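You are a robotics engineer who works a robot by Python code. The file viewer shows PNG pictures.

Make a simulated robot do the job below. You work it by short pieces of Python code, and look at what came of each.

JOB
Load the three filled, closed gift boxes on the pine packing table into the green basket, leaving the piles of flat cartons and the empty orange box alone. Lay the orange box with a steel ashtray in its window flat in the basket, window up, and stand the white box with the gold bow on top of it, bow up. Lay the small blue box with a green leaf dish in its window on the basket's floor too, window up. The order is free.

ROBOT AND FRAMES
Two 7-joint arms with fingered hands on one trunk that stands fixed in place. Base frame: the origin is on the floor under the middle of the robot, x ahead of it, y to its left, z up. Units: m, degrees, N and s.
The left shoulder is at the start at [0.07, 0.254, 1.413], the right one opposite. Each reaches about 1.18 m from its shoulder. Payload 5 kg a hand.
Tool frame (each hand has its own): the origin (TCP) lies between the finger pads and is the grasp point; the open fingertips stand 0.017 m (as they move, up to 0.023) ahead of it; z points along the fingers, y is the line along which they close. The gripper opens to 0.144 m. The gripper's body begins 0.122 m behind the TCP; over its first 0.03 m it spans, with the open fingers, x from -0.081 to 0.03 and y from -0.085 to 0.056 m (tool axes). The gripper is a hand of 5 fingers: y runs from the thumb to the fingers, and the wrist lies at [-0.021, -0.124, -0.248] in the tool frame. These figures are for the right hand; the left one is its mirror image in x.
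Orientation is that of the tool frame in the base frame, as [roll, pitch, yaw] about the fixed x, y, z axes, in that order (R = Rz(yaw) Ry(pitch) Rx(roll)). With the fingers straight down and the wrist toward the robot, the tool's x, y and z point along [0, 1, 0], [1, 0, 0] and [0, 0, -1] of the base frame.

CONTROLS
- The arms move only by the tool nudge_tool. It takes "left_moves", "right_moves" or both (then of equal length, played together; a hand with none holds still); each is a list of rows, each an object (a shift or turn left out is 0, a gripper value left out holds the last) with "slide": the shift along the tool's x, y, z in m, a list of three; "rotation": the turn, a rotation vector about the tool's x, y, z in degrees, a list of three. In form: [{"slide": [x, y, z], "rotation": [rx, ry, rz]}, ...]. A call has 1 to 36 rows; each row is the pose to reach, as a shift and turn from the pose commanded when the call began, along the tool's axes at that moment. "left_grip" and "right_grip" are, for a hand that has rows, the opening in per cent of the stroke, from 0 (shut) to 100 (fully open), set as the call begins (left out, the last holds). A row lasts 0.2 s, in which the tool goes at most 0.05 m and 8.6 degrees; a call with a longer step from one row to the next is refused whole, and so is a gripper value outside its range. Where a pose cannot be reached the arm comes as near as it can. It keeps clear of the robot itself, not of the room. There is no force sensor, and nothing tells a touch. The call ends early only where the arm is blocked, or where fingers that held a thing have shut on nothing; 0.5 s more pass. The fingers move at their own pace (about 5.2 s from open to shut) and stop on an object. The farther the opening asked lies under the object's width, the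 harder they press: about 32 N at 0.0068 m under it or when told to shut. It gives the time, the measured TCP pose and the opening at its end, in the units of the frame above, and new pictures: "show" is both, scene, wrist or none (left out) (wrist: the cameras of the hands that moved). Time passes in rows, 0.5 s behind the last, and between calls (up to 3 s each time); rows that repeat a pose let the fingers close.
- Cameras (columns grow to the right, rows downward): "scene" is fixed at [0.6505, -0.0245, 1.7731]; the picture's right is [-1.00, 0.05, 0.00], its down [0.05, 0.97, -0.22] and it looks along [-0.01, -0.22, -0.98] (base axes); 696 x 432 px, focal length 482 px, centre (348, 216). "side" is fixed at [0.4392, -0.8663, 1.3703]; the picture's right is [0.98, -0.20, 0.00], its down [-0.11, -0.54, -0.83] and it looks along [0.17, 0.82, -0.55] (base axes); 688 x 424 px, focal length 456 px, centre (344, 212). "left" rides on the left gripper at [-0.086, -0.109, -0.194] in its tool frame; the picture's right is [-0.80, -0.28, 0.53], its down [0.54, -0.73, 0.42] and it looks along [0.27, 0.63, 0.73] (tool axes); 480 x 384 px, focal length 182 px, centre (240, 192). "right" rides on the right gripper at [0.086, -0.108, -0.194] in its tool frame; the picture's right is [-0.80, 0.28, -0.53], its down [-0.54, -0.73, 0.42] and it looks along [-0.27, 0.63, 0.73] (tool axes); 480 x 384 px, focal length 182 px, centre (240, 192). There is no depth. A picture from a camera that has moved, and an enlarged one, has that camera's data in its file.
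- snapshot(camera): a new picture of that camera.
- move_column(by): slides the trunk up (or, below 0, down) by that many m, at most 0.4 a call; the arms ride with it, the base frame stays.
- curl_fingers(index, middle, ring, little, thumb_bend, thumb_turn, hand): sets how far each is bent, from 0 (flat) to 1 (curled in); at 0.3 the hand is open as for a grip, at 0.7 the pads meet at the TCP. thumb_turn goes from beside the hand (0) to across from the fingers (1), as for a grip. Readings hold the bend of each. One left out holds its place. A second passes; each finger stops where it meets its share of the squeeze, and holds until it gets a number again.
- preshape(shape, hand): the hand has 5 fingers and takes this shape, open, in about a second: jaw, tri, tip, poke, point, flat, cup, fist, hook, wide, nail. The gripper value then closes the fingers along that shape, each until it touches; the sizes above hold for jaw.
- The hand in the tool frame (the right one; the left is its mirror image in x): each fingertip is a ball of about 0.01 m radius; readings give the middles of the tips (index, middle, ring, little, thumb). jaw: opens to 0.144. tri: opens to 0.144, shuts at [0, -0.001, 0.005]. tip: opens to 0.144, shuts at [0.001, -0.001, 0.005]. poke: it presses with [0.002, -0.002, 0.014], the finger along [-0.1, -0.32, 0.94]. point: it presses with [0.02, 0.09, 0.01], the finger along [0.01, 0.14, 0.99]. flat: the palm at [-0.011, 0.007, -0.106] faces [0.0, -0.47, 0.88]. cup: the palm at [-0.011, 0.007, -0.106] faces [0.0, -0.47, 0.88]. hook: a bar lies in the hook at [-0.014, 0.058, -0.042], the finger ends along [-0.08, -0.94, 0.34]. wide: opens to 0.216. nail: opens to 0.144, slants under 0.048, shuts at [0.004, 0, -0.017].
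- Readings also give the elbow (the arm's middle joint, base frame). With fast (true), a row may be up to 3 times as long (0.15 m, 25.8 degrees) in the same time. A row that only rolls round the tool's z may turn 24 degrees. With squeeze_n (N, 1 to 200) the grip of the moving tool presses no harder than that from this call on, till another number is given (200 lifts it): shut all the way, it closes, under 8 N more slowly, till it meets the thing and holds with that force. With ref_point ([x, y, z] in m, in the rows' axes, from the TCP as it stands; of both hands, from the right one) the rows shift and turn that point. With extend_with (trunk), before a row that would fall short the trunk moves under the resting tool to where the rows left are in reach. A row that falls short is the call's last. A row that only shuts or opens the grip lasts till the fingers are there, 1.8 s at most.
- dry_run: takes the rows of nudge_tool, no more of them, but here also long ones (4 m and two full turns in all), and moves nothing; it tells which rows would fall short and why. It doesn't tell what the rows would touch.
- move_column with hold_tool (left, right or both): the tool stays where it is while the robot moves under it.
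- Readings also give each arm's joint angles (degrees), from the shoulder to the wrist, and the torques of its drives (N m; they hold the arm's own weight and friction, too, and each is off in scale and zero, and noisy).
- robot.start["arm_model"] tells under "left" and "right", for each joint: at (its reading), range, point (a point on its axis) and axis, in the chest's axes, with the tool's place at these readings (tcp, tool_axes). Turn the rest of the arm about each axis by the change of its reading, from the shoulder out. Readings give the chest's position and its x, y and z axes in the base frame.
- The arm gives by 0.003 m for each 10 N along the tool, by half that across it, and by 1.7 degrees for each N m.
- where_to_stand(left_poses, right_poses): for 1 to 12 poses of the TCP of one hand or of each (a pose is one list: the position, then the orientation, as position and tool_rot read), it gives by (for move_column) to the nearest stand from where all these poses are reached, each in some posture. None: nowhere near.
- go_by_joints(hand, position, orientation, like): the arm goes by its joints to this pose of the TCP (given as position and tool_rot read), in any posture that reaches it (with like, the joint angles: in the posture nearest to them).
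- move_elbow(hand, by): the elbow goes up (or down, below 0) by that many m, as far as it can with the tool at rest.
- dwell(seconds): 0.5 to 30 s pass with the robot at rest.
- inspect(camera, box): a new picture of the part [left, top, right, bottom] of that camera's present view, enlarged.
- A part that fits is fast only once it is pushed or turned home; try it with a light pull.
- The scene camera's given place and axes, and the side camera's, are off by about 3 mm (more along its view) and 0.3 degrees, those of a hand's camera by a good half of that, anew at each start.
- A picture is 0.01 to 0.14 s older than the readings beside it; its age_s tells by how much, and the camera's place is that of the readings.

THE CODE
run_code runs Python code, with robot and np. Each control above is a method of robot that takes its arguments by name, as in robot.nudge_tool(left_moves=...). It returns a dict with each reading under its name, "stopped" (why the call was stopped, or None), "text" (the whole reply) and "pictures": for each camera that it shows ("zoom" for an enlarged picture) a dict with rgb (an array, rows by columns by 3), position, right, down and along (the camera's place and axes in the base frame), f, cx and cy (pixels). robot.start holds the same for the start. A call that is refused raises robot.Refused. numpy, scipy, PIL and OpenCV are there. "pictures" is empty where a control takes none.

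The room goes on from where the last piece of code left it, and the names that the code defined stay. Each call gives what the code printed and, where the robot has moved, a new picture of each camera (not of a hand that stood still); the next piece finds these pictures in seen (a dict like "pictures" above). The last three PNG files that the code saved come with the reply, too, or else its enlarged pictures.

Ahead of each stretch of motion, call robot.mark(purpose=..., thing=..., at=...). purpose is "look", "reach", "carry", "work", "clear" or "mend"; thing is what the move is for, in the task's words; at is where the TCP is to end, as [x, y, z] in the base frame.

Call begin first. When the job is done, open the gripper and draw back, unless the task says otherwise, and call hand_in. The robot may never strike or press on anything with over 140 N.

Request:
begin()

```text
The code runs in /workdir/runs/start0.
t: 0.0
left_position: [0.4962, 0.1132, 1.0294]
left_tool_rot: [-179.9, -0.1, 90.0]
left_finger_gap: 0.1439
left_shape: jaw
left_bend: [0.3, 0.3, 0.3, 0.3, 0.3, 0.97]
left_fingertips: [[-0.0084, 0.0809, 0.0049], [0.0166, 0.082, 0.0059], [0.0394, 0.083, -0.0004], [0.0611, 0.08, -0.0265], [0.0001, -0.0831, 0.0029]]
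left_joint angles: [0.5, -2.1, -20.5, 144.0, -14.4, -109.1, 10.8]
left_joint torques: [15.07, -5.28, -1.25, 14.33, -0.53, 2.83, 0.01]
left_elbow: [0.1081, 0.2254, 0.9481]
right_position: [0.5458, -0.3391, 1.1106]
right_tool_rot: [179.9, -0.1, 90.0]
right_finger_gap: 0.1438
right_shape: jaw
right_bend: [0.3, 0.3, 0.3, 0.3, 0.3, 0.97]
right_fingertips: [[0.0095, 0.0802, 0.0049], [-0.0161, 0.0822, 0.0059], [-0.0387, 0.0829, -0.0001], [-0.0613, 0.0796, -0.0259], [0.0008, -0.0834, 0.0033]]
right_joint angles: [20.1, 70.8, -22.0, 141.3, 47.2, -82.2, 55.2]
right_joint torques: [25.18, 15.2, 13.48, 6.3, -1.87, 1.42, -0.03]
right_elbow: [0.1566, -0.6923, 1.2678]
trunk travel left (down, up): [-0.51, 0.43]
chest position: [0.0053, -0.0031, 1.4124]
chest axes: [[1.0, -0.0002, -0.003], [0.0002, 1.0, 0.0019], [0.003, -0.0019, 1.0]]
at 0 s; pictures: scene, right, left, side
```

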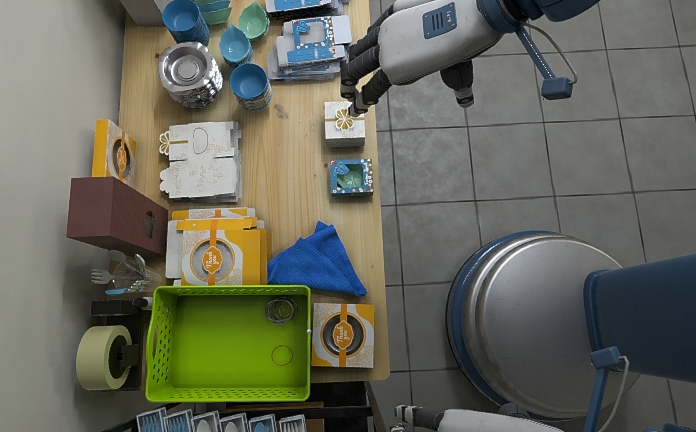

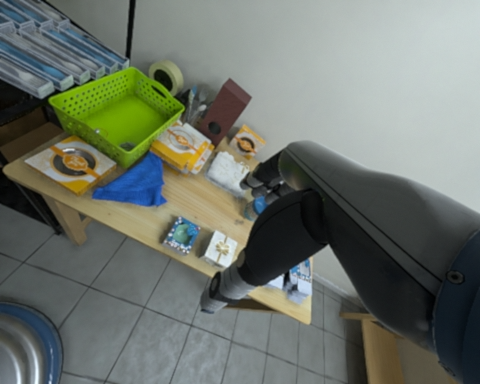

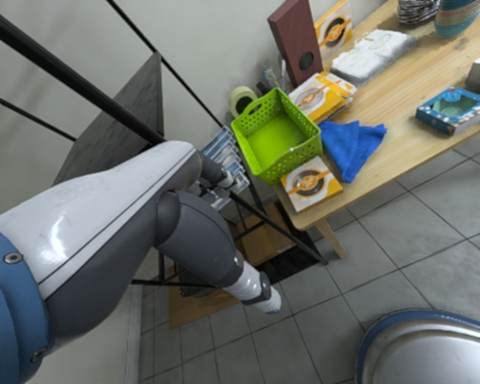

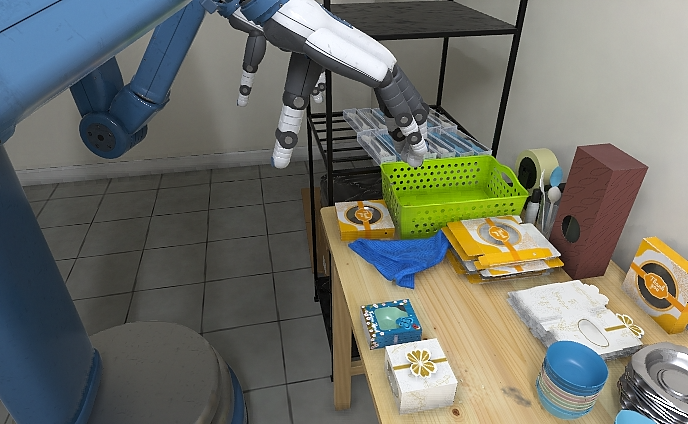

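```python
print(robot.start.keys())
print(robot.start['arm_model'])
for k,v in robot.start['pictures'].items():
    print(k,{a:b for a,b in v.items() if a!='rgb'})
r1=robot.inspect(camera='scene',box=[130,260,390,420])
r2=robot.inspect(camera='scene',box=[280,80,420,220])
r3=robot.inspect(camera='side',box=[320,130,560,280])
```

```text
dict_keys(['stopped', 'text', 't', 'left_position', 'left_tool_rot', 'left_finger_gap', 'left_shape', 'left_bend', 'left_fingertips', 'left_joint angles', 'left_joint torques', 'left_elbow', 'right_position', 'right_tool_rot', 'right_finger_gap', 'right_shape', 'right_bend', 'right_fingertips', 'right_joint angles', 'right_joint torques', 'right_elbow', 'trunk travel left (down, up)', 'chest position', 'chest axes', 'pictures', 'arm_model'])
{'left': {'at': [0.49, -2.11, -20.51, 144.02, -14.44, -109.12, 10.75], 'range': [[-66.0, 170.0], [-23.0, 147.0], [-147.0, 147.0], [2.0, 144.0], [-164.0, 164.0], [-115.0, 115.0], [-172.0, 172.0]], 'point': [[0.0658, 0.1744, 0.0003], [0.0658, 0.2565, 0.0001], [0.0674, 0.251, -0.1402], [0.1041, 0.226, -0.4666], [0.2058, 0.1911, -0.3728], [0.3646, 0.1399, -0.1311], [0.3979, 0.1398, -0.1749]], 'axis': [[0.0, -1.0, 0.0019], [0.9999, 0.0, 0.0115], [-0.0115, 0.0388, 0.9992], [-0.3508, -0.9359, 0.0323], [-0.5408, 0.1743, -0.8229], [-0.149, -0.9827, -0.1102], [-0.6051, 0.0024, 0.7962]], 'slides': [False, False, False, False, False, False, False], 'tcp': [0.4899, 0.1179, -0.3788], 'tool_axes': [[0.0005, 1.0, -0.0027], [1.0, -0.0005, 0.0041], [0.0041, -0.0027, -1.0]]}, 'right': {'at': [20.06, 70.82, -21.95, 141.28, 47.24, -82.2, 55.2], 'range': [[-66.0, 170.0], [-23.0, 147.0], [-147.0, 147.0], [2.0, 144.0], [-164.0, 164.0], [-115.0, 115.0], [-172.0, 172.0]], 'point': [[0.0658, -0.1689, 0.001], [0.0658, -0.251, 0.0011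], [0.0817, -0.3837, -0.0419], [0.1538, -0.689, -0.1427], [0.2571, -0.5938, -0.1176], [0.4135, -0.3547, -0.0494], [0.4468, -0.3548, -0.0931]], 'axis': [[0.0, -1.0, 0.0019], [-0.9383, -0.0007, -0.3457], [0.1136, -0.9451, -0.3064], [0.0479, -0.3029, 0.9518], [0.5322, 0.8141, 0.2323], [0.6531, -0.5694, 0.4992], [0.6059, -0.0024, -0.7955]], 'slides': [False, False, False, False, False, False, False], 'tcp': [0.5391, -0.3341, -0.297], 'tool_axes': [[0.0002, 1.0, -0.0029], [1.0, -0.0001, 0.0052], [0.0052, -0.0029, -1.0]]}}
scene {'position': array([ 0.6505, -0.0245,  1.7731]), 'right': array([-0.9989,  0.0477,  0.    ]), 'down': array([ 0.0465,  0.975 , -0.2175]), 'along': array([-0.0104, -0.2172, -0.9761]), 'f': 482.3, 'cx': 348.0, 'cy': 216.0, 'age_s': 0.09}
right {'position': array([ 0.438 , -0.253 ,  1.3052]), 'right': array([ 0.2854, -0.7958,  0.534 ]), 'down': array([-0.7264, -0.5431, -0.4212]), 'along': array([ 0.6252, -0.2676, -0.7332]), 'f': 181.5, 'cx': 240.0, 'cy': 192.0, 'age_s': 0.034}
left {'position': array([0.3877, 0.0272, 1.2249]), 'right': array([-0.2854, -0.7961, -0.5337]), 'down': array([-0.7264,  0.543 , -0.4215]), 'along': array([ 0.6253,  0.2674, -0.7332]), 'f': 181.5, 'cx': 240.0, 'cy': 192.0, 'age_s': 0.04}
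side {'position': array([ 0.4392, -0.8663,  1.3703]), 'right': array([ 0.9796, -0.2007,  0.    ]), 'down': array([-0.1105, -0.5392, -0.8349]), 'along': array([ 0.1676,  0.8179, -0.5504]), 'f': 456.1, 'cx': 344.0, 'cy': 212.0, 'age_s': 0.062}
at 0 s; pictures: 002_zoom.png, 003_zoom.png, 004_zoom.png
```

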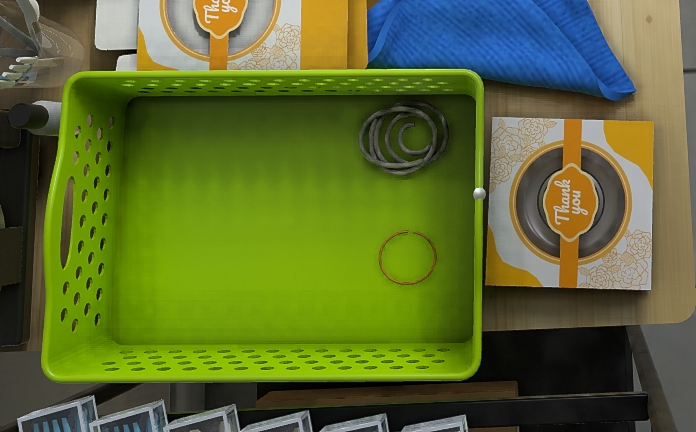

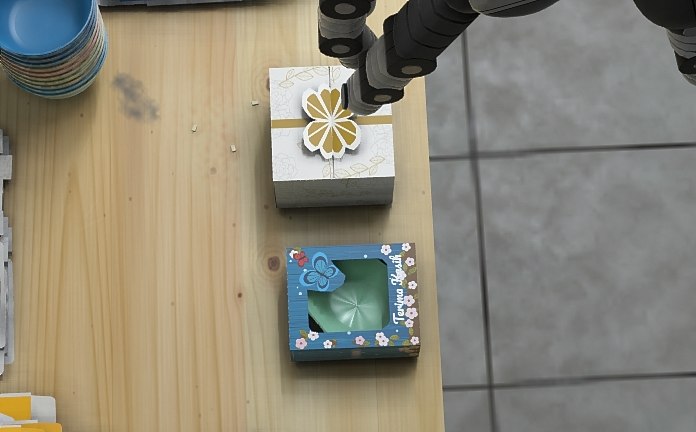

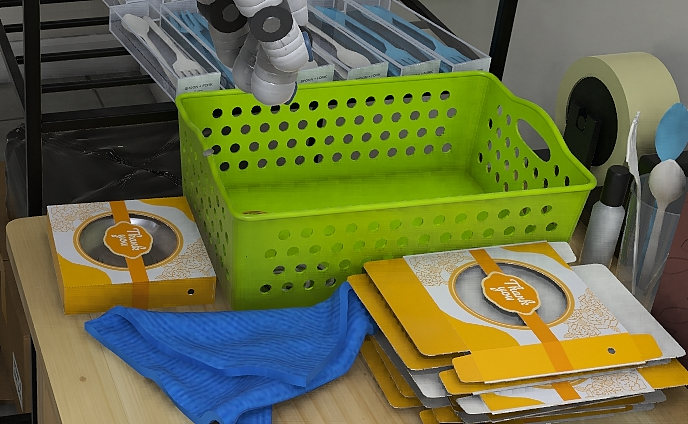

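```python
Z={}
def zoom(name,cam,box):
    r=robot.inspect(camera=cam,box=box)
    Z[name]=r['pictures']['zoom']
    print(name,{a:b for a,b in Z[name].items() if a in('f','cx','cy')},Z[name]['rgb'].shape)
zoom('sc_or','scene',[290,290,400,380])
zoom('si_or','side',[320,185,420,250])
zoom('si_bw','side',[330,290,490,424])
```

```text
sc_or {'f': 2315.2, 'cx': 362.4, 'cy': -355.2} (432, 696, 3)
si_or {'f': 2975.1, 'cx': 174.4, 'cy': 176.1} (424, 688, 3)
si_bw {'f': 1443.1, 'cx': 135.2, 'cy': -246.8} (424, 688, 3)
at 0 s; pictures: 005_zoom.png, 006_zoom.png, 007_zoom.png
```

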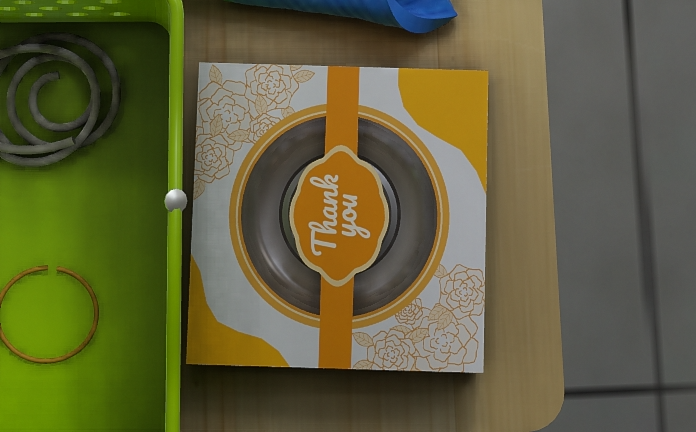

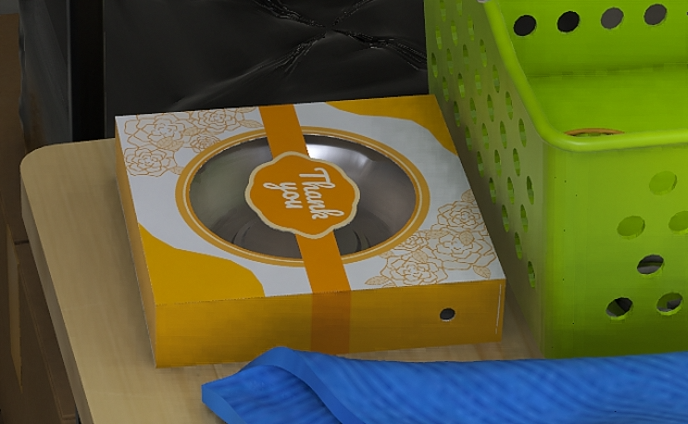

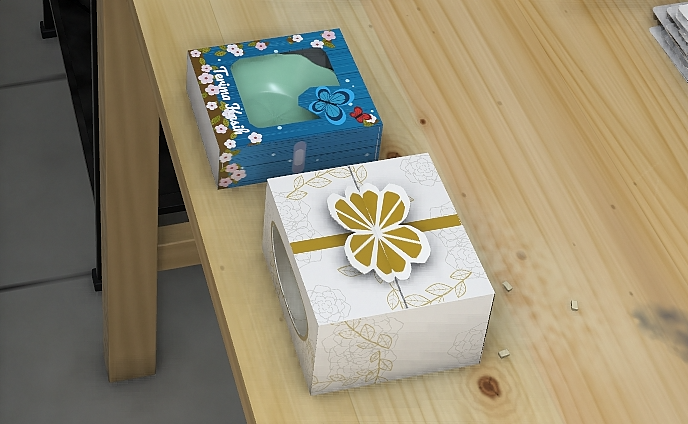

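```python
zoom('si_or2','side',[590,220,688,345])
zoom('l_or','left',[220,70,400,230])
zoom('r_all','right',[0,50,270,290])
```

```text
si_or2 {'f': 1547.1, 'cx': -478.8, 'cy': -27.1} (424, 688, 3)
l_or {'f': 435.5, 'cx': 72.0, 'cy': 292.8} (384, 480, 3)
r_all {'f': 290.3, 'cx': 384.0, 'cy': 227.2} (384, 480, 3)
at 0 s; pictures: 008_zoom.png, 009_zoom.png, 010_zoom.png
```

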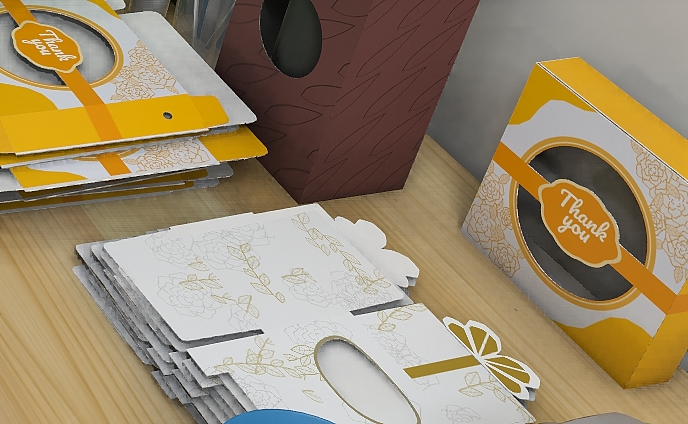

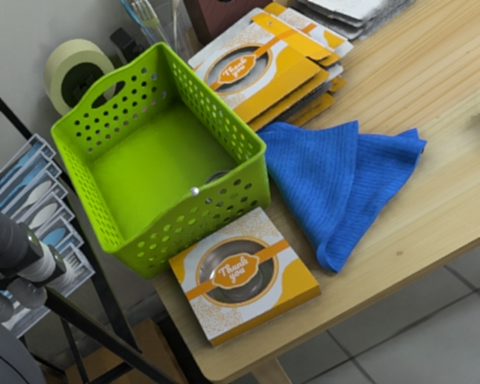

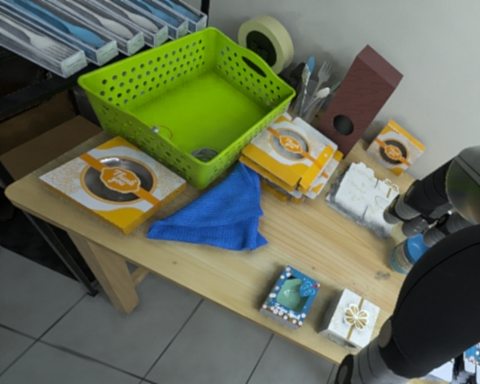

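```python
Z['sc_bask']=r1['pictures']['zoom'];Z['sc_bw']=r2['pictures']['zoom'];Z['si_bask']=r3['pictures']['zoom']
def ray(P,uv):
    d=np.array(P['along'])+np.array(P['right'])*(uv[0]-P['cx'])/P['f']+np.array(P['down'])*(uv[1]-P['cy'])/P['f']
    return np.array(P['position']),d/np.linalg.norm(d)
def tri(*obs):
    A=np.zeros((3,3));b=np.zeros(3);rs=[]
    for P,uv in obs:
        if isinstance(P,str):P=Z[P]
        o,d=ray(P,uv);M=np.eye(3)-np.outer(d,d);A+=M;b+=M@o;rs.append((o,M))
    p=np.linalg.solve(A,b)
    return np.round(p,4),[round(float(np.linalg.norm(M@(p-o))),4) for o,M in rs]
def onz(P,uv,z):
    if isinstance(P,str):P=Z[P]
    o,d=ray(P,uv);return np.round(o+d*(z-o[2])/d[2],4)
def proj(P,p):
    if isinstance(P,str):P=Z[P]
    q=np.array(p)-P['position'];z=q@P['along']
    return np.array([P['cx']+P['f']*(q@P['right'])/z,P['cy']+P['f']*(q@P['down'])/z])
print('orange')
for a,b in [((199,62),(505,279)),((489,70),(155,305)),((484,373),(115,116)),((186,363),(435,95))]:
    print(tri(('sc_or',a),('si_or',b)))
print('blue')
for a,b in [((287,247),(382,123)),((415,242),(221,151)),((420,344),(188,50)),((290,350),(340,28))]:
    print(tri(('sc_bw',a),('si_bw',b)))
print('white')
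for a,b in [((269,68),(494,292)),((394,176),(267,179)),((273,181),(428,153))]:
    print(tri(('sc_bw',a),('si_bw',b)))
print('basket')
for a,b in [((478,74),(238,217)),((70,76),(594,184)),((47,375),(487,73)),((476,374),(179,97)),((480,193),(208,153))]:
    print(tri(('sc_bask',a),('si_bask',b)))
```

```text
orange
(array([ 0.7184, -0.0688,  0.7758]), [0.0006, 0.0006])
(array([ 0.5964, -0.0597,  0.7761]), [0.0013, 0.0013])
(array([0.6056, 0.0631, 0.7751]), [0.0013, 0.0013])
(array([0.7278, 0.0534, 0.775 ]), [0.0007, 0.0007])
blue
(array([ 0.6735, -0.3706,  0.7835]), [0.0012, 0.0012])
(array([ 0.5845, -0.3705,  0.7821]), [0.002, 0.002])
(array([ 0.5849, -0.2962,  0.7823]), [0.0015, 0.0015])
(array([ 0.6746, -0.2964,  0.7819]), [0.0014, 0.0014])
white
(array([ 0.6802, -0.4954,  0.8063]), [0.001, 0.001])
(array([ 0.5972, -0.4113,  0.8046]), [0.0014, 0.0014])
(array([ 0.6809, -0.4117,  0.8045]), [0.0013, 0.0013])
basket
(array([ 0.7228, -0.096 ,  0.8485]), [0.0006, 0.0006])
(array([ 1.01  , -0.1076,  0.8496]), [0.0012, 0.0012])
(array([1.0197, 0.0925, 0.8469]), [0.0003, 0.0003])
(array([0.7317, 0.1053, 0.8459]), [0.002, 0.002])
(array([ 0.7232, -0.0138,  0.8573]), [0.0007, 0.0007])
at 0 s; pictures: none, as the robot has not moved
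```

```python
from scipy.optimize import minimize_scalar
def zof(P,xy,uv):
    r=minimize_scalar(lambda z:np.linalg.norm(proj(P,[xy[0],xy[1],z])-uv),bounds=(0.3,1.4),method='bounded');return round(r.x,4),round(r.fun,1)
print(zof('si_or',[.5964,-.0597],(156,367)),zof('si_or',[.5964,-.0597],(155,305)))
print(zof('si_or',[.7184,-.0688],(501,341)))
print(zof('si_bw',[.6802,-.4954],(480,364)),zof('si_bw',[.6802,-.4954],(494,292)))
print(zof('si_bw',[.5845,-.3705],(219,189)))
print('white 4th',onz('si_bw',(318,325),.805))
print('table edge',onz('sc_or',(545,0),.745),onz('sc_or',(563,400),.745),onz('sc_bw',(443,430),.745),onz('sc_bw',(425,50),.745),onz('sc_bask',(660,324),.745),onz('sc_bask',(490,332),.745))
print('floor',[onz('sc_bask',p,.748) for p in [(128,98),(472,97),(112,345),(472,343)]])
print('cord',[onz('sc_bask',p,.752) for p in [(358,140),(448,135),(403,101),(400,177)]])
print('band',[onz('sc_bask',p,.749) for p in [(378,258),(437,258),(407,230),(407,286)]])
print('cloth',[onz('sc_bask',p,.75) for p in [(636,92),(612,101),(485,80)]])
zoom('si_shelf','side',[280,0,600,220])
zoom('sc_shelf','scene',[100,340,420,432])
zoom('l_shelf','left',[0,0,340,300])
```

```text
(np.float64(0.7496), np.float64(4.4)) (np.float64(0.776), np.float64(3.8))
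(np.float64(0.7493), np.float64(2.3))
(np.float64(0.7527), np.float64(3.7)) (np.float64(0.8067), np.float64(2.2))
(np.float64(0.7525), np.float64(3.5))
white 4th [ 0.5982 -0.495   0.805 ]
table edge [ 0.5669 -0.0895  0.745 ] [0.5702 0.0786 0.745 ] [ 0.5685 -0.2424  0.745 ] [ 0.5638 -0.5337  0.745 ] [0.598  0.0908 0.745 ] [0.7269 0.0904 0.745 ]
floor [array([ 1.0047, -0.0979,  0.748 ]), array([ 0.7352, -0.0858,  0.748 ]), array([1.0115, 0.0858, 0.748 ]), array([0.7405, 0.0973, 0.748 ])]
cord [array([ 0.8242, -0.0569,  0.752 ]), array([ 0.7543, -0.0573,  0.752 ]), array([ 0.7888, -0.0851,  0.752 ]), array([ 0.7921, -0.0273,  0.752 ])]
band [array([0.8103, 0.0322, 0.749 ]), array([0.7653, 0.0344, 0.749 ]), array([0.7878, 0.0126, 0.749 ]), array([0.7885, 0.0538, 0.749 ])]
cloth [array([ 0.6065, -0.0835,  0.75  ]), array([ 0.6257, -0.0774,  0.75  ]), array([ 0.7244, -0.0984,  0.75  ])]
si_shelf {'f': 879.0, 'cx': 159.0, 'cy': 408.6} (424, 688, 3)
sc_shelf {'f': 1049.1, 'cx': 539.4, 'cy': -37.8} (432, 696, 3)
l_shelf {'f': 232.3, 'cx': 307.2, 'cy': 245.8} (384, 480, 3)
at 0 s; pictures: 011_zoom.png, 012_zoom.png, 013_zoom.png
```

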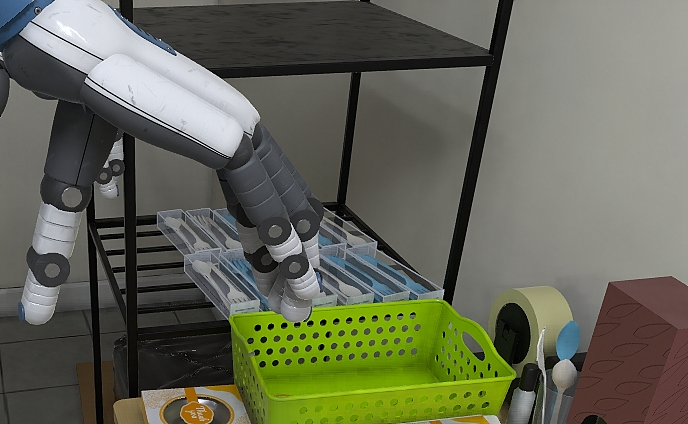

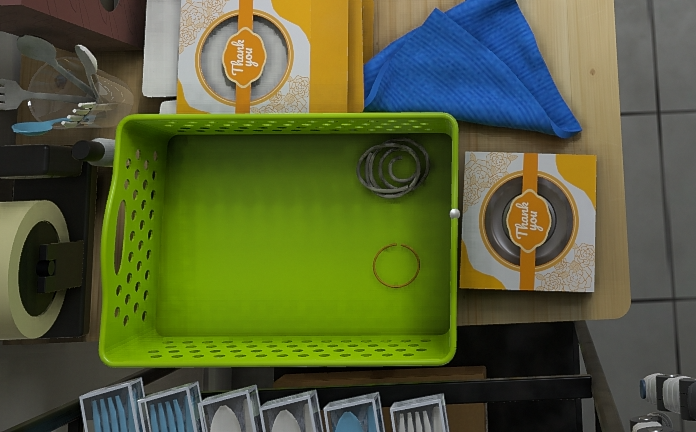

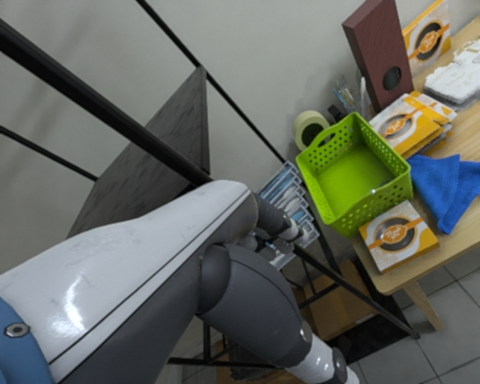

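```python
print(tri(('si_shelf',(494,58)),('l_shelf',(203,66))))
zoom('sc_far','scene',[135,278,245,408])
zoom('si_far','side',[430,145,540,225])
zoom('si_hand','side',[220,0,460,180])
```

```text
(array([1.0486, 0.13  , 1.1423]), [0.0016, 0.0016])
sc_far {'f': 1602.8, 'cx': 873.0, 'cy': -206.0} (432, 696, 3)
si_far {'f': 2417.3, 'cx': -403.3, 'cy': 355.1} (424, 688, 3)
si_hand {'f': 1074.3, 'cx': 353.4, 'cy': 499.4} (424, 688, 3)
at 0 s; pictures: 014_zoom.png, 015_zoom.png, 016_zoom.png
```

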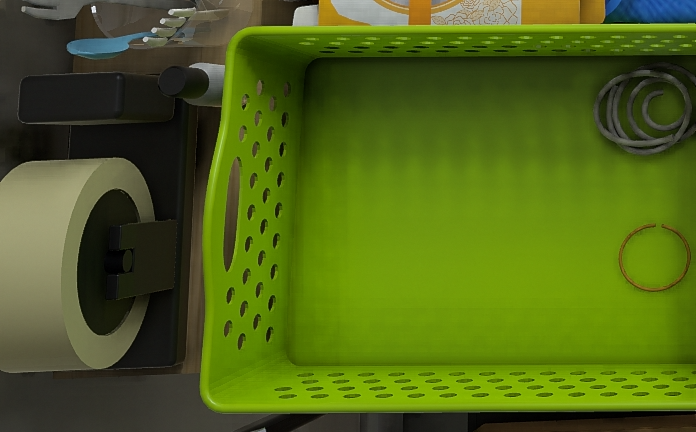

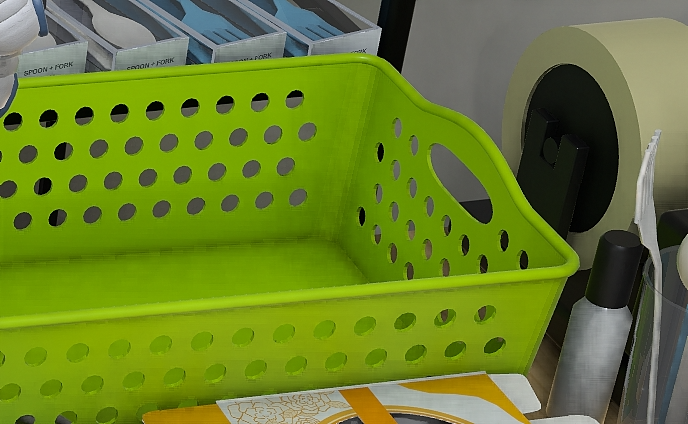

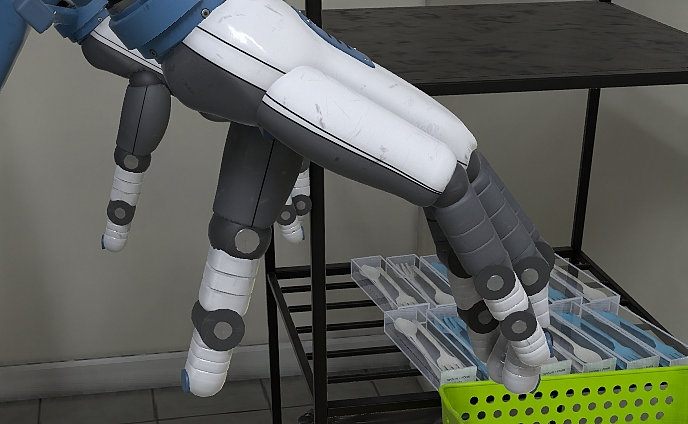

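```python
S=robot.start['pictures']
# post: intersect vertical planes
def plane(P,a,b):
    if isinstance(P,str):P=Z[P]
    o,d1=ray(P,a);_,d2=ray(P,b);n=np.cross(d1,d2);n/=np.linalg.norm(n);return n,n@o
n1,c1=plane('si_shelf',(126,5),(133,390));n2,c2=plane(S['left'],(0,24),(324,262))
for z in(.75,1.0,1.14):
    print(z,np.linalg.solve([n1[:2],n2[:2]],[c1-n1[2]*z,c2-n2[2]*z]))
print('shelf edge',onz('si_shelf',(220,73),1.14),onz('si_shelf',(490,62),1.14))
print('floor corner',tri(('sc_far',(291,362)),('si_far',(330,238))))
for z in (.752,.755):
    print(z,[onz('sc_far',p,z) for p in [(305,72),(288,350),(320,58),(690,56),(305,365),(690,363),(618,258),(593,110),(645,155)]])
print('rim inner',[onz('sc_far',p,.848) for p in [(250,33),(690,31),(220,404),(690,405),(233,60),(210,380)]])
print('handle',tri(('sc_far',(208,215)),('si_far',(482,135))))
print('maroon',tri((S['scene'],(71,178)),(S['side'],(648,168))),tri((S['scene'],(113,177)),(S['side'],(613,170))))
from scipy.spatial.transform import Rotation as Rot
from scipy.optimize import least_squares
AM=robot.start['arm_model']
def fk(hand,q,chest=None,axes=None):
    m=AM[hand];R=np.eye(3);t=np.zeros(3);pts=[]
    for i in range(7):
        p=np.array(m['point'][i]);a=np.array(m['axis'][i]);a=a/np.linalg.norm(a)
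        pts.append(R@p+t)
        Ri=Rot.from_rotvec(a*np.radians(q[i]-m['at'][i])).as_matrix()
        t=R@(p-Ri@p)+t;R=R@Ri
    c=np.array(chest if chest is not None else robot.start['chest position']);A=np.array(axes if axes is not None else robot.start['chest axes']).T
    return c+A@(R@np.array(m['tcp'])+t),A@R@np.array(m['tool_axes']).T,[c+A@p for p in pts]
for h in('left','right'):
    p,R,pts=fk(h,robot.start[h+'_joint angles']);print(p,R.round(3),np.round(pts,3))
```

```text
0.75 [0.60852623 0.13690416]
1.0 [0.60860323 0.13601689]
1.14 [0.60864635 0.13552002]
shelf edge [0.7154 0.1377 1.14  ] [1.0431 0.128  1.14  ]
floor corner (array([1.0085, 0.0829, 0.7522]), [0.0005, 0.0005])
0.752 [array([ 1.0047, -0.09  ,  0.752 ]), array([1.0101, 0.0761, 0.752 ]), array([ 0.9955, -0.0982,  0.752 ]), array([ 0.7628, -0.0884,  0.752 ]), array([0.9996, 0.0852, 0.752 ]), array([0.767 , 0.0952, 0.752 ]), array([0.8097, 0.032 , 0.752 ]), array([ 0.8241, -0.0579,  0.752 ]), array([ 0.7921, -0.0289,  0.752 ])]
0.755 [array([ 1.0036, -0.0898,  0.755 ]), array([1.009 , 0.0758, 0.755 ]), array([ 0.9945, -0.098 ,  0.755 ]), array([ 0.7625, -0.0882,  0.755 ]), array([0.9985, 0.0849, 0.755 ]), array([0.7666, 0.0949, 0.755 ]), array([0.8092, 0.0318, 0.755 ]), array([ 0.8236, -0.0578,  0.755 ]), array([ 0.7917, -0.0289,  0.755 ])]
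rim inner [array([ 1.0035, -0.1074,  0.848 ]), array([ 0.7519, -0.0965,  0.848 ]), array([1.0124, 0.093 , 0.848 ]), array([0.7565, 0.1057, 0.848 ]), array([ 1.0126, -0.0925,  0.848 ]), array([1.0184, 0.0803, 0.848 ])]
handle (array([ 1.0197, -0.0076,  0.8569]), [0.0001, 0.0001])
maroon (array([ 1.1004, -0.2828,  0.9985]), [0.0021, 0.0021]) (array([ 1.0303, -0.2812,  1.0007]), [0.0009, 0.0009])
[0.49425864 0.1153201  1.03231015] [[ 0.     1.     0.001]
 [ 1.    -0.    -0.001]
 [-0.001  0.001 -1.   ]] [[0.071 0.171 1.413]
 [0.071 0.253 1.413]
 [0.072 0.248 1.272]
 [0.108 0.224 0.946]
 [0.21  0.189 1.039]
 [0.37  0.137 1.28 ]
 [0.403 0.137 1.237]]
[ 0.54347934 -0.33647291  1.11317984] [[-0.     1.     0.003]
 [ 1.     0.    -0.001]
 [-0.001  0.003 -1.   ]] [[ 0.071 -0.172  1.413]
 [ 0.071 -0.254  1.413]
 [ 0.087 -0.387  1.369]
 [ 0.159 -0.692  1.268]
 [ 0.262 -0.597  1.293]
 [ 0.418 -0.358  1.361]
 [ 0.452 -0.358  1.317]]
at 0 s; pictures: none, as the robot has not moved
```

```python
def Rm(rpy): return Rot.from_euler('xyz',rpy,degrees=True).as_matrix()
p0=np.array(robot.start['right_position']);R0=Rm(robot.start['right_tool_rot'])
def ontoolx(P,uv,x,p0,R0):
    if isinstance(P,str):P=Z[P]
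    o,d=ray(P,uv);o=R0.T@(o-p0);d=R0.T@d;return np.round(o+d*(x-o[0])/d[0],4)
print('mid pip outer',ontoolx('si_hand',(555,262),-.016,p0,R0),'ring pip',ontoolx('si_hand',(531,272),-.048,p0,R0),'little pip',ontoolx('si_hand',(494,283),-.07,p0,R0),'little dip',ontoolx('si_hand',(518,326),-.07,p0,R0),'little tip',ontoolx('si_hand',(521,377),-.061,p0,R0))
print('thumb',[ontoolx('si_hand',p,0,p0,R0) for p in [(205,380),(183,380),(192,325),(209,235),(228,130),(243,325),(270,235)]])
print('mcp',ontoolx('si_hand',(477,145),-.016,p0,R0))
print('orange hand cams')
for a,b in [((259,207),(186,182)),((320,286),(126,229)),((210,340),(38,176)),((168,260),(115,137))]:
    print(tri(('l_or',a),('r_all',b)),onz('l_or',a,.776),onz('r_all',b,.776))
zoom('sc_post','scene',[350,370,450,432])
zoom('l_post','left',[150,100,310,260])
zoom('l_or2','left',[272,148,352,218])
```

```text
mid pip outer [-0.016   0.1071 -0.0516] ring pip [-0.048   0.0816 -0.0605] little pip [-0.07    0.055  -0.0657] little dip [-0.07    0.0689 -0.0424] little tip [-0.061   0.0765 -0.0094]
thumb [array([ 0.    , -0.0807,  0.0066]), array([ 0.    , -0.0924,  0.0054]), array([ 0.    , -0.0849, -0.0261]), array([ 0.    , -0.0724, -0.0739]), array([ 0.    , -0.0595, -0.1247]), array([ 0.    , -0.0582, -0.0236]), array([ 0.    , -0.0417, -0.0716])]
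mcp [-0.016   0.06   -0.1152]
orange hand cams
(array([ 0.7201, -0.0665,  0.7713]), [0.0007, 0.0007]) [ 0.7174 -0.0654  0.776 ] [ 0.7168 -0.0685  0.776 ]
(array([ 0.6002, -0.0591,  0.766 ]), [0.0013, 0.0013]) [ 0.5942 -0.0575  0.776 ] [ 0.5985 -0.0622  0.776 ]
(array([0.6047, 0.0626, 0.7774]), [0.0016, 0.0016]) [0.6037 0.0622 0.776 ] [0.6068 0.0643 0.776 ]
(array([0.7211, 0.0543, 0.7794]), [0.0019, 0.0019]) [0.7259 0.0552 0.776 ] [0.7209 0.055  0.776 ]
sc_post {'f': 3357.0, 'cx': -13.9, 'cy': -1071.4} (432, 696, 3)
l_post {'f': 435.5, 'cx': 264.0, 'cy': 220.8} (384, 480, 3)
l_or2 {'f': 995.5, 'cx': -155.0, 'cy': 241.4} (384, 480, 3)
at 0 s; pictures: 017_zoom.png, 018_zoom.png, 019_zoom.png
```

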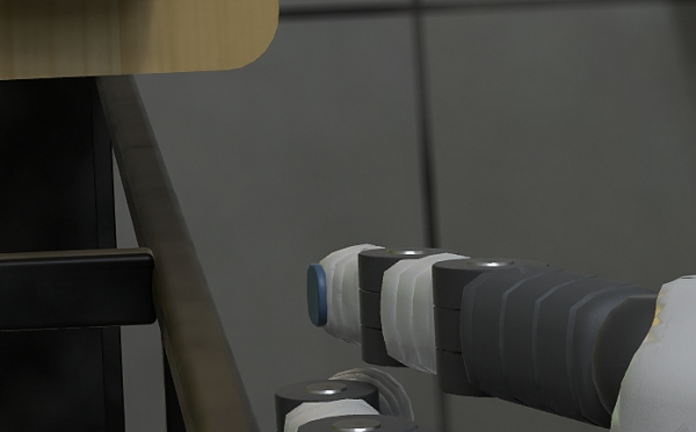

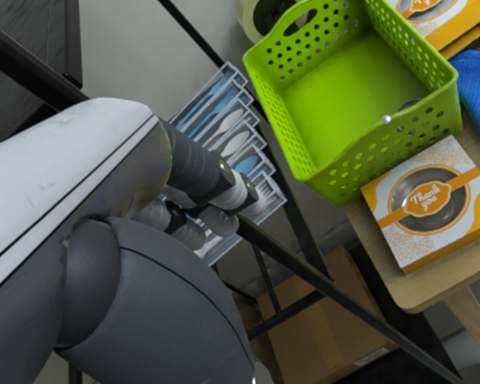

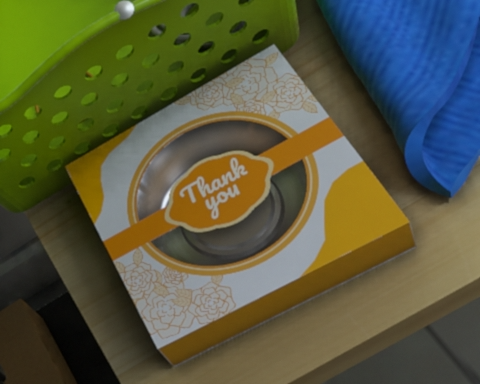

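```python
from scipy.spatial.transform import Slerp
from scipy.interpolate import PchipInterpolator
last=dict(robot.start)
def upd(r):
    global last
    last.update({k:v for k,v in r.items() if k not in('pictures',)});return r
def pose(h='right'): return np.array(last[h+'_position'],float),Rm(last[h+'_tool_rot'])
def Rtool(yaw,lean):
    # yaw: direction of the tool's y (thumb->fingers) measured from base +y; lean about the closing line
    s,c=np.sin(np.radians(lean)),np.cos(np.radians(lean))
    R=np.array([[-c,0,-s],[0,1,0],[s,0,-c]]).T
    return Rot.from_euler('z',yaw,degrees=True).as_matrix()@R
def torows(poses,h='right'):
    p,R=pose(h)
    return [{'slide':[float(v) for v in R.T@(q-p)],'rotation':[float(v) for v in Rot.from_matrix(R.T@Q).as_rotvec(degrees=True)]} for q,Q in poses]
def path(wps,h='right',v=0.04,w=7.0,n=None,blend=0.025,start=None,ramp=3):
    p,R=start if start is not None else pose(h)
    P=[p]+[np.array(a,float) for a,b in wps];Rs=Rot.from_matrix([R]+[b for a,b in wps])
    T=[0]
    for i in range(len(wps)):
        T.append(T[-1]+max(np.linalg.norm(P[i+1]-P[i])/v,np.degrees((Rs[i].inv()*Rs[i+1]).magnitude())/w,1e-3))
    T=np.array(T);P=np.array(P);sl=Slerp(T,Rs)
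    if n is None:n=max(int(np.ceil(T[-1]+ramp-1)),2)
    k=np.arange(n);sp=np.minimum(1,np.minimum((k+1)/ramp,(n-k)/ramp));s=np.cumsum(sp)/sp.sum()*T[-1];s[-1]=T[-1]
    out=[]
    for t in s:
        b=min(blend/v,t,T[-1]-t);tt=np.linspace(t-b,t+b,11)
        out.append((np.array([np.interp(tt,T,P[:,j]).mean() for j in range(3)]),sl(min(t,T[-1])).as_matrix()))
    return out
def rep(r,h='right'):
    print('stopped',r['stopped'],'t',r.get('t'))
    for k in('position','tool_rot','finger_gap','bend','fingertips','joint angles','joint torques','elbow'):
        print(' ',k,r.get(h+'_'+k))
    print('  chest',r.get('chest position'))
Ror=Rtool(-4.3,18);Rb=Rtool(-2.45,18)
ps=path([([.655,-.005,.99],Ror)])
pl,Rl=pose('left')
pls=path([(pl+[-.06,.02,-.11],Rl)],h='left',n=len(ps))
print(len(ps))
print(robot.dry_run(right_moves=torows(ps),left_moves=torows(pls,'left'))['text'])
def rpy(R):return [float(x) for x in Rot.from_matrix(R).as_euler('xyz',degrees=True)]
print(robot.where_to_stand(right_poses=[[.66,0,.768]+rpy(Ror),[.945,-.005,.77]+rpy(Rb),[.63,-.333,.77]+rpy(Rtool(-90,18)),[.64,-.453,.78]+rpy(Rtool(-90,18)),[.64,-.453,.78]+rpy(Rtool(0,18))])['text'])
# same with the trunk 0.14 lower (poses raised)
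d=np.array([0,0,.14])
print(robot.dry_run(right_moves=torows([(np.array([.655,-.005,.99]),Ror),(np.array([.66,0,.768])+d,Ror),(np.array([.65,0,.89])+d,Ror),(np.array([.93,0,.89])+d,Rb),(np.array([.945,-.005,.77])+d,Rb),(np.array([.93,0,.92])+d,Rb),(np.array([.63,-.333,.88])+d,Rtool(-90,10)),(np.array([.63,-.333,.77])+d,Rtool(-90,10))]))['text'])
```

```text
15
every row is in reach
left fingertips at the last pose, as now bent (base frame): [[0.516, 0.126, 0.916], [0.517, 0.151, 0.915], [0.518, 0.174, 0.921], [0.515, 0.196, 0.947], [0.352, 0.135, 0.918]]
right fingertips at the last pose, as now bent (base frame): [[0.653, 0.078, 0.983], [0.677, 0.077, 0.989], [0.697, 0.077, 1.002], [0.71, 0.073, 1.034], [0.648, -0.086, 0.988]]
by: -0.3
every row is in reach
right fingertips at the last pose, as now bent (base frame): [[0.709, -0.324, 0.904], [0.71, -0.348, 0.908], [0.711, -0.37, 0.918], [0.708, -0.387, 0.947], [0.545, -0.332, 0.908]]
at 0 s; pictures: scene, side
```

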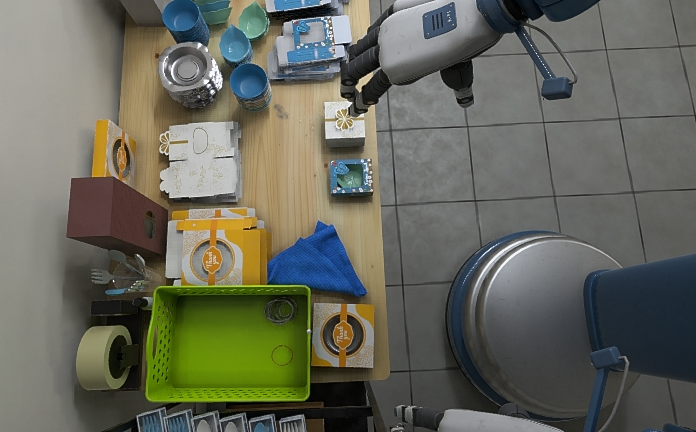

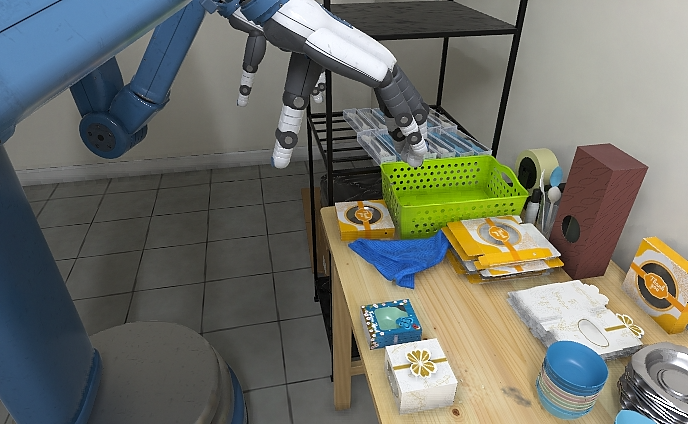

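```python
zoom('r0_bw','right',[160,205,245,275])
zoom('r0_or','right',[20,125,120,205])
robot.mark(purpose='reach',thing='orange box with the steel ashtray',at=[.658,-.003,.767])
r=upd(robot.preshape(shape='tri',hand='right'));rep(r)
zoom('si_hand2','side',[220,0,460,180])
```

```text
r0_bw {'f': 995.5, 'cx': 445.7, 'cy': -71.3} (384, 480, 3)
r0_or {'f': 871.0, 'cx': 1056.0, 'cy': 321.6} (384, 480, 3)
stopped None t 0.9
  position [0.546, -0.3392, 1.1105]
  tool_rot [-180.0, -0.1, 89.9]
  finger_gap 0.1421
  bend [0.31, 0.3, 0.94, 0.92, 0.31, 0.97]
  fingertips [[0.0117, 0.0805, 0.0047], [-0.0135, 0.0827, 0.0061], [-0.0352, -0.0098, -0.0761], [-0.0521, -0.0126, -0.0785], [0.0008, -0.0834, 0.0033]]
  joint angles [20.0, 70.8, -21.9, 141.3, 47.3, -82.2, 55.2]
  joint torques [25.89, 14.48, 12.99, 6.38, -1.88, 1.34, 0.03]
  elbow [0.1592, -0.6902, 1.2698]
  chest [0.0053, -0.0031, 1.4124]
si_hand2 {'f': 1074.3, 'cx': 353.4, 'cy': 499.4} (424, 688, 3)
at 1 s; pictures: scene, side, 024_zoom.png, 025_zoom.png, 027_zoom.png
```

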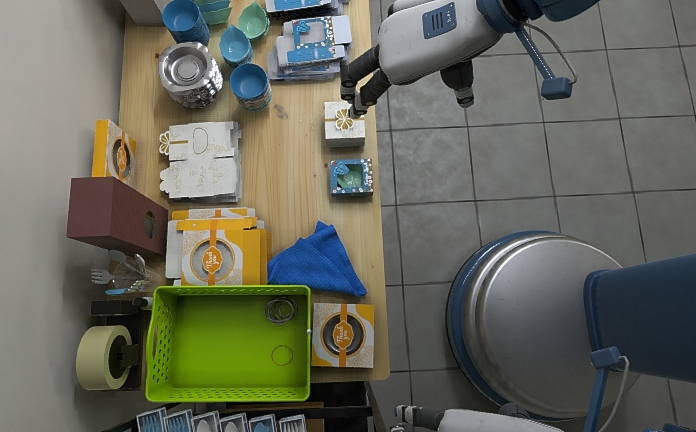

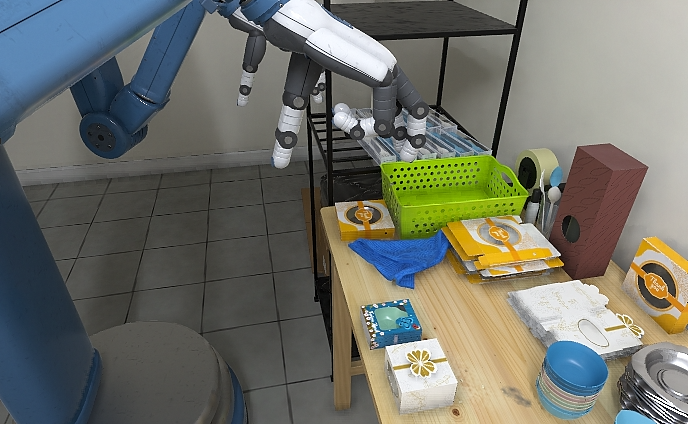

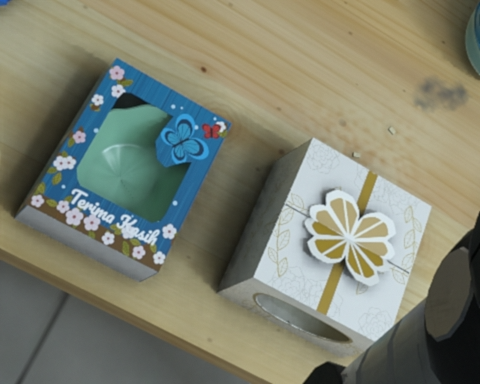

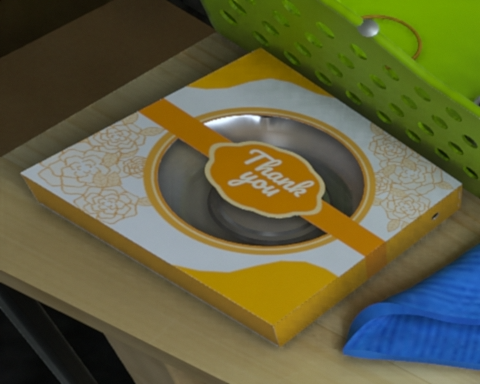

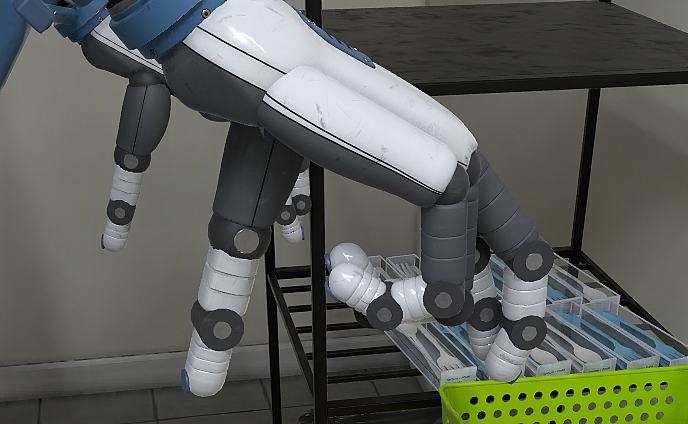

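```python
ps=path([([.648,-.005,1.03],Ror)])
pl,Rl=pose('left')
pls=path([(pl+[-.06,.02,-.11],Rl)],h='left',n=len(ps))
r=upd(robot.nudge_tool(right_moves=torows(ps),left_moves=torows(pls,'left'),right_grip=95));rep(r);print(r['left_position'],r['left_joint angles'])
```

```text
stopped None t 5.2
  position [0.6473, -0.0042, 1.0322]
  tool_rot [-179.9, 18.1, 175.8]
  finger_gap 0.1356
  bend [0.32, 0.32, 0.95, 0.96, 0.32, 0.97]
  fingertips [[0.0121, 0.0787, 0.0046], [-0.0127, 0.0778, 0.0056], [-0.0352, -0.0102, -0.0775], [-0.0513, -0.0112, -0.0871], [-0.0009, -0.0788, 0.0039]]
  joint angles [47.2, 33.6, -56.2, 115.5, 58.1, -68.7, -25.7]
  joint torques [44.7, 1.43, 14.69, 12.93, 0.05, 2.36, 0.12]
  elbow [0.3786, -0.4879, 1.1513]
  chest [0.005, -0.0, 1.4111]
[0.4355, 0.1344, 0.9213] [-13.6, 16.5, -26.6, 143.2, -10.7, -91.4, 28.9]
at 5 s; pictures: scene, right, left, side
```

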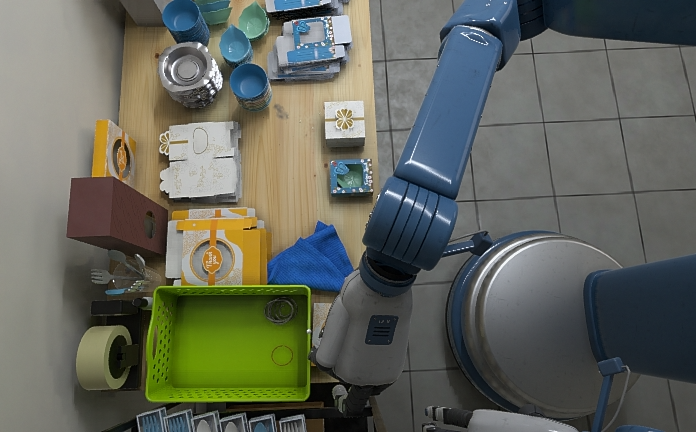

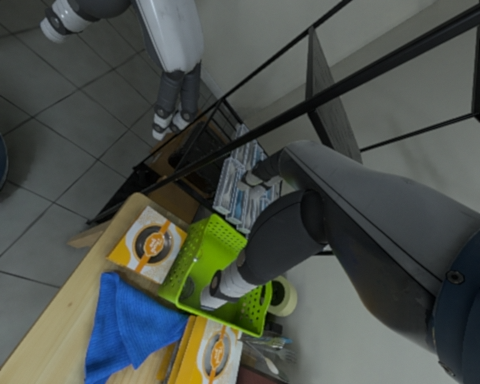

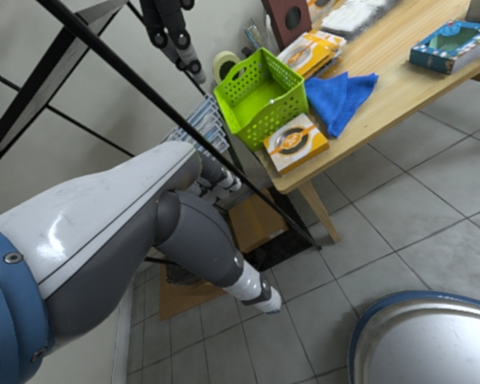

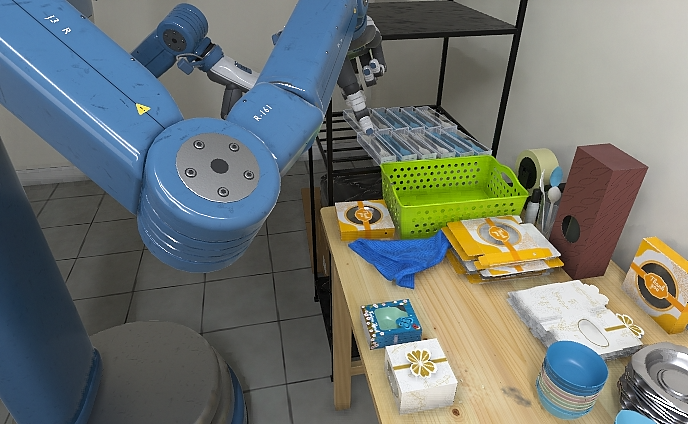

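```python
zoom('r1_or','right',[95,195,205,290])
zoom('l1_or','left',[250,100,345,185])
r=upd(robot.move_column(by=-0.18));rep(r);print(r['left_position'])
zoom('r2','right',[60,130,290,340])
```

```text
r1_or {'f': 733.5, 'cx': 603.8, 'cy': -12.1} (384, 480, 3)
l1_or {'f': 819.8, 'cx': -19.8, 'cy': 415.6} (384, 480, 3)
stopped None t 8.1
  position [0.6472, -0.0045, 0.8536]
  tool_rot [-179.9, 18.1, 175.8]
  finger_gap 0.1356
  bend [0.32, 0.32, 0.95, 0.96, 0.32, 0.97]
  fingertips [[0.0121, 0.0787, 0.0046], [-0.0127, 0.0778, 0.0056], [-0.0352, -0.0102, -0.0775], [-0.0513, -0.0112, -0.0871], [-0.0009, -0.0788, 0.0039]]
  joint angles [47.3, 33.6, -56.2, 115.4, 58.1, -68.8, -25.7]
  joint torques [43.86, 0.57, 14.71, 12.85, 0.07, 2.6, 0.12]
  elbow [0.3795, -0.4892, 0.974]
  chest [0.0043, -0.0008, 1.2325]
[0.4365, 0.1344, 0.7421]
r2 {'f': 331.8, 'cx': 358.9, 'cy': 113.4} (384, 480, 3)
at 8 s; pictures: scene, right, left, side, 031_zoom.png, 032_zoom.png, 034_zoom.png
```

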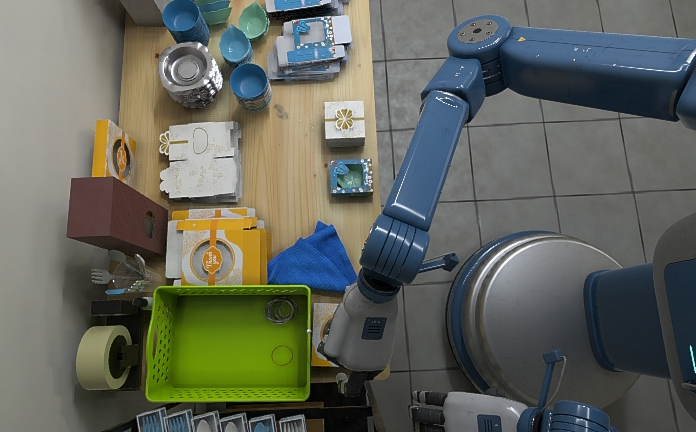

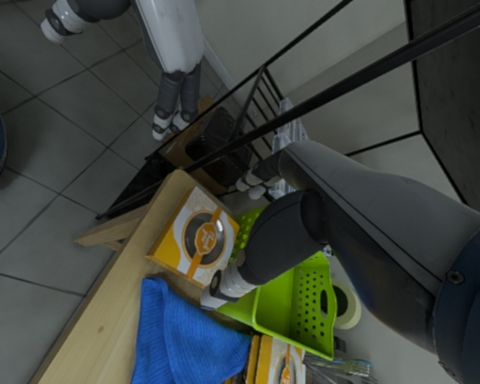

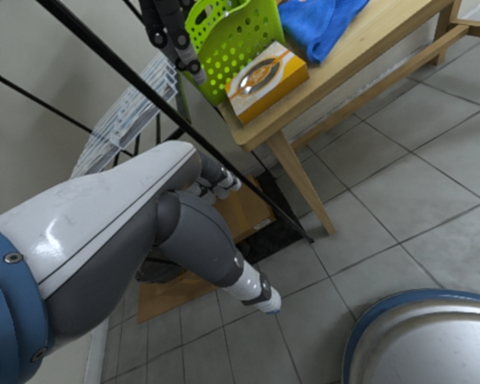

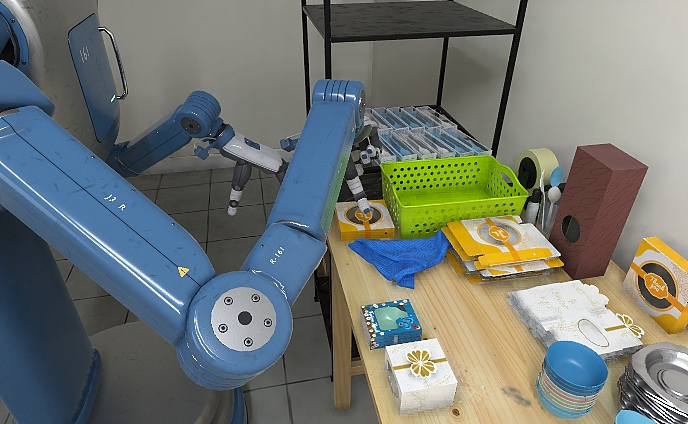

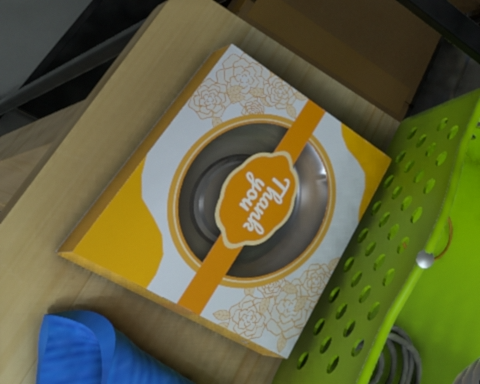

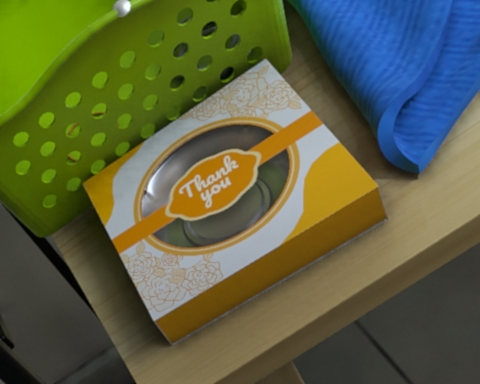

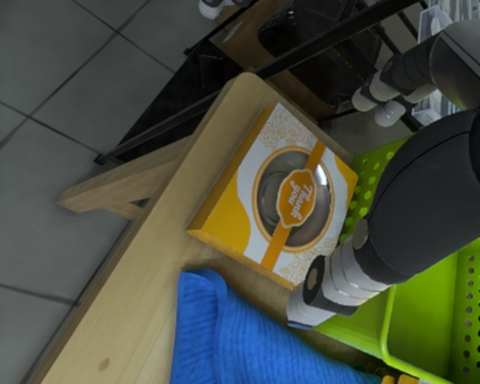

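```python
zoom('r2_or','right',[125,178,265,298])
zoom('l2_or','left',[210,25,330,130])
zoom('sc_bw2','scene',[295,95,405,205])
```

```text
r2_or {'f': 580.7, 'cx': 384.0, 'cy': 44.8} (384, 480, 3)
l2_or {'f': 663.6, 'cx': 130.3, 'cy': 610.7} (384, 480, 3)
sc_bw2 {'f': 1894.2, 'cx': 340.1, 'cy': 475.2} (432, 696, 3)
at 8 s; pictures: 036_zoom.png, 037_zoom.png, 038_zoom.png
```

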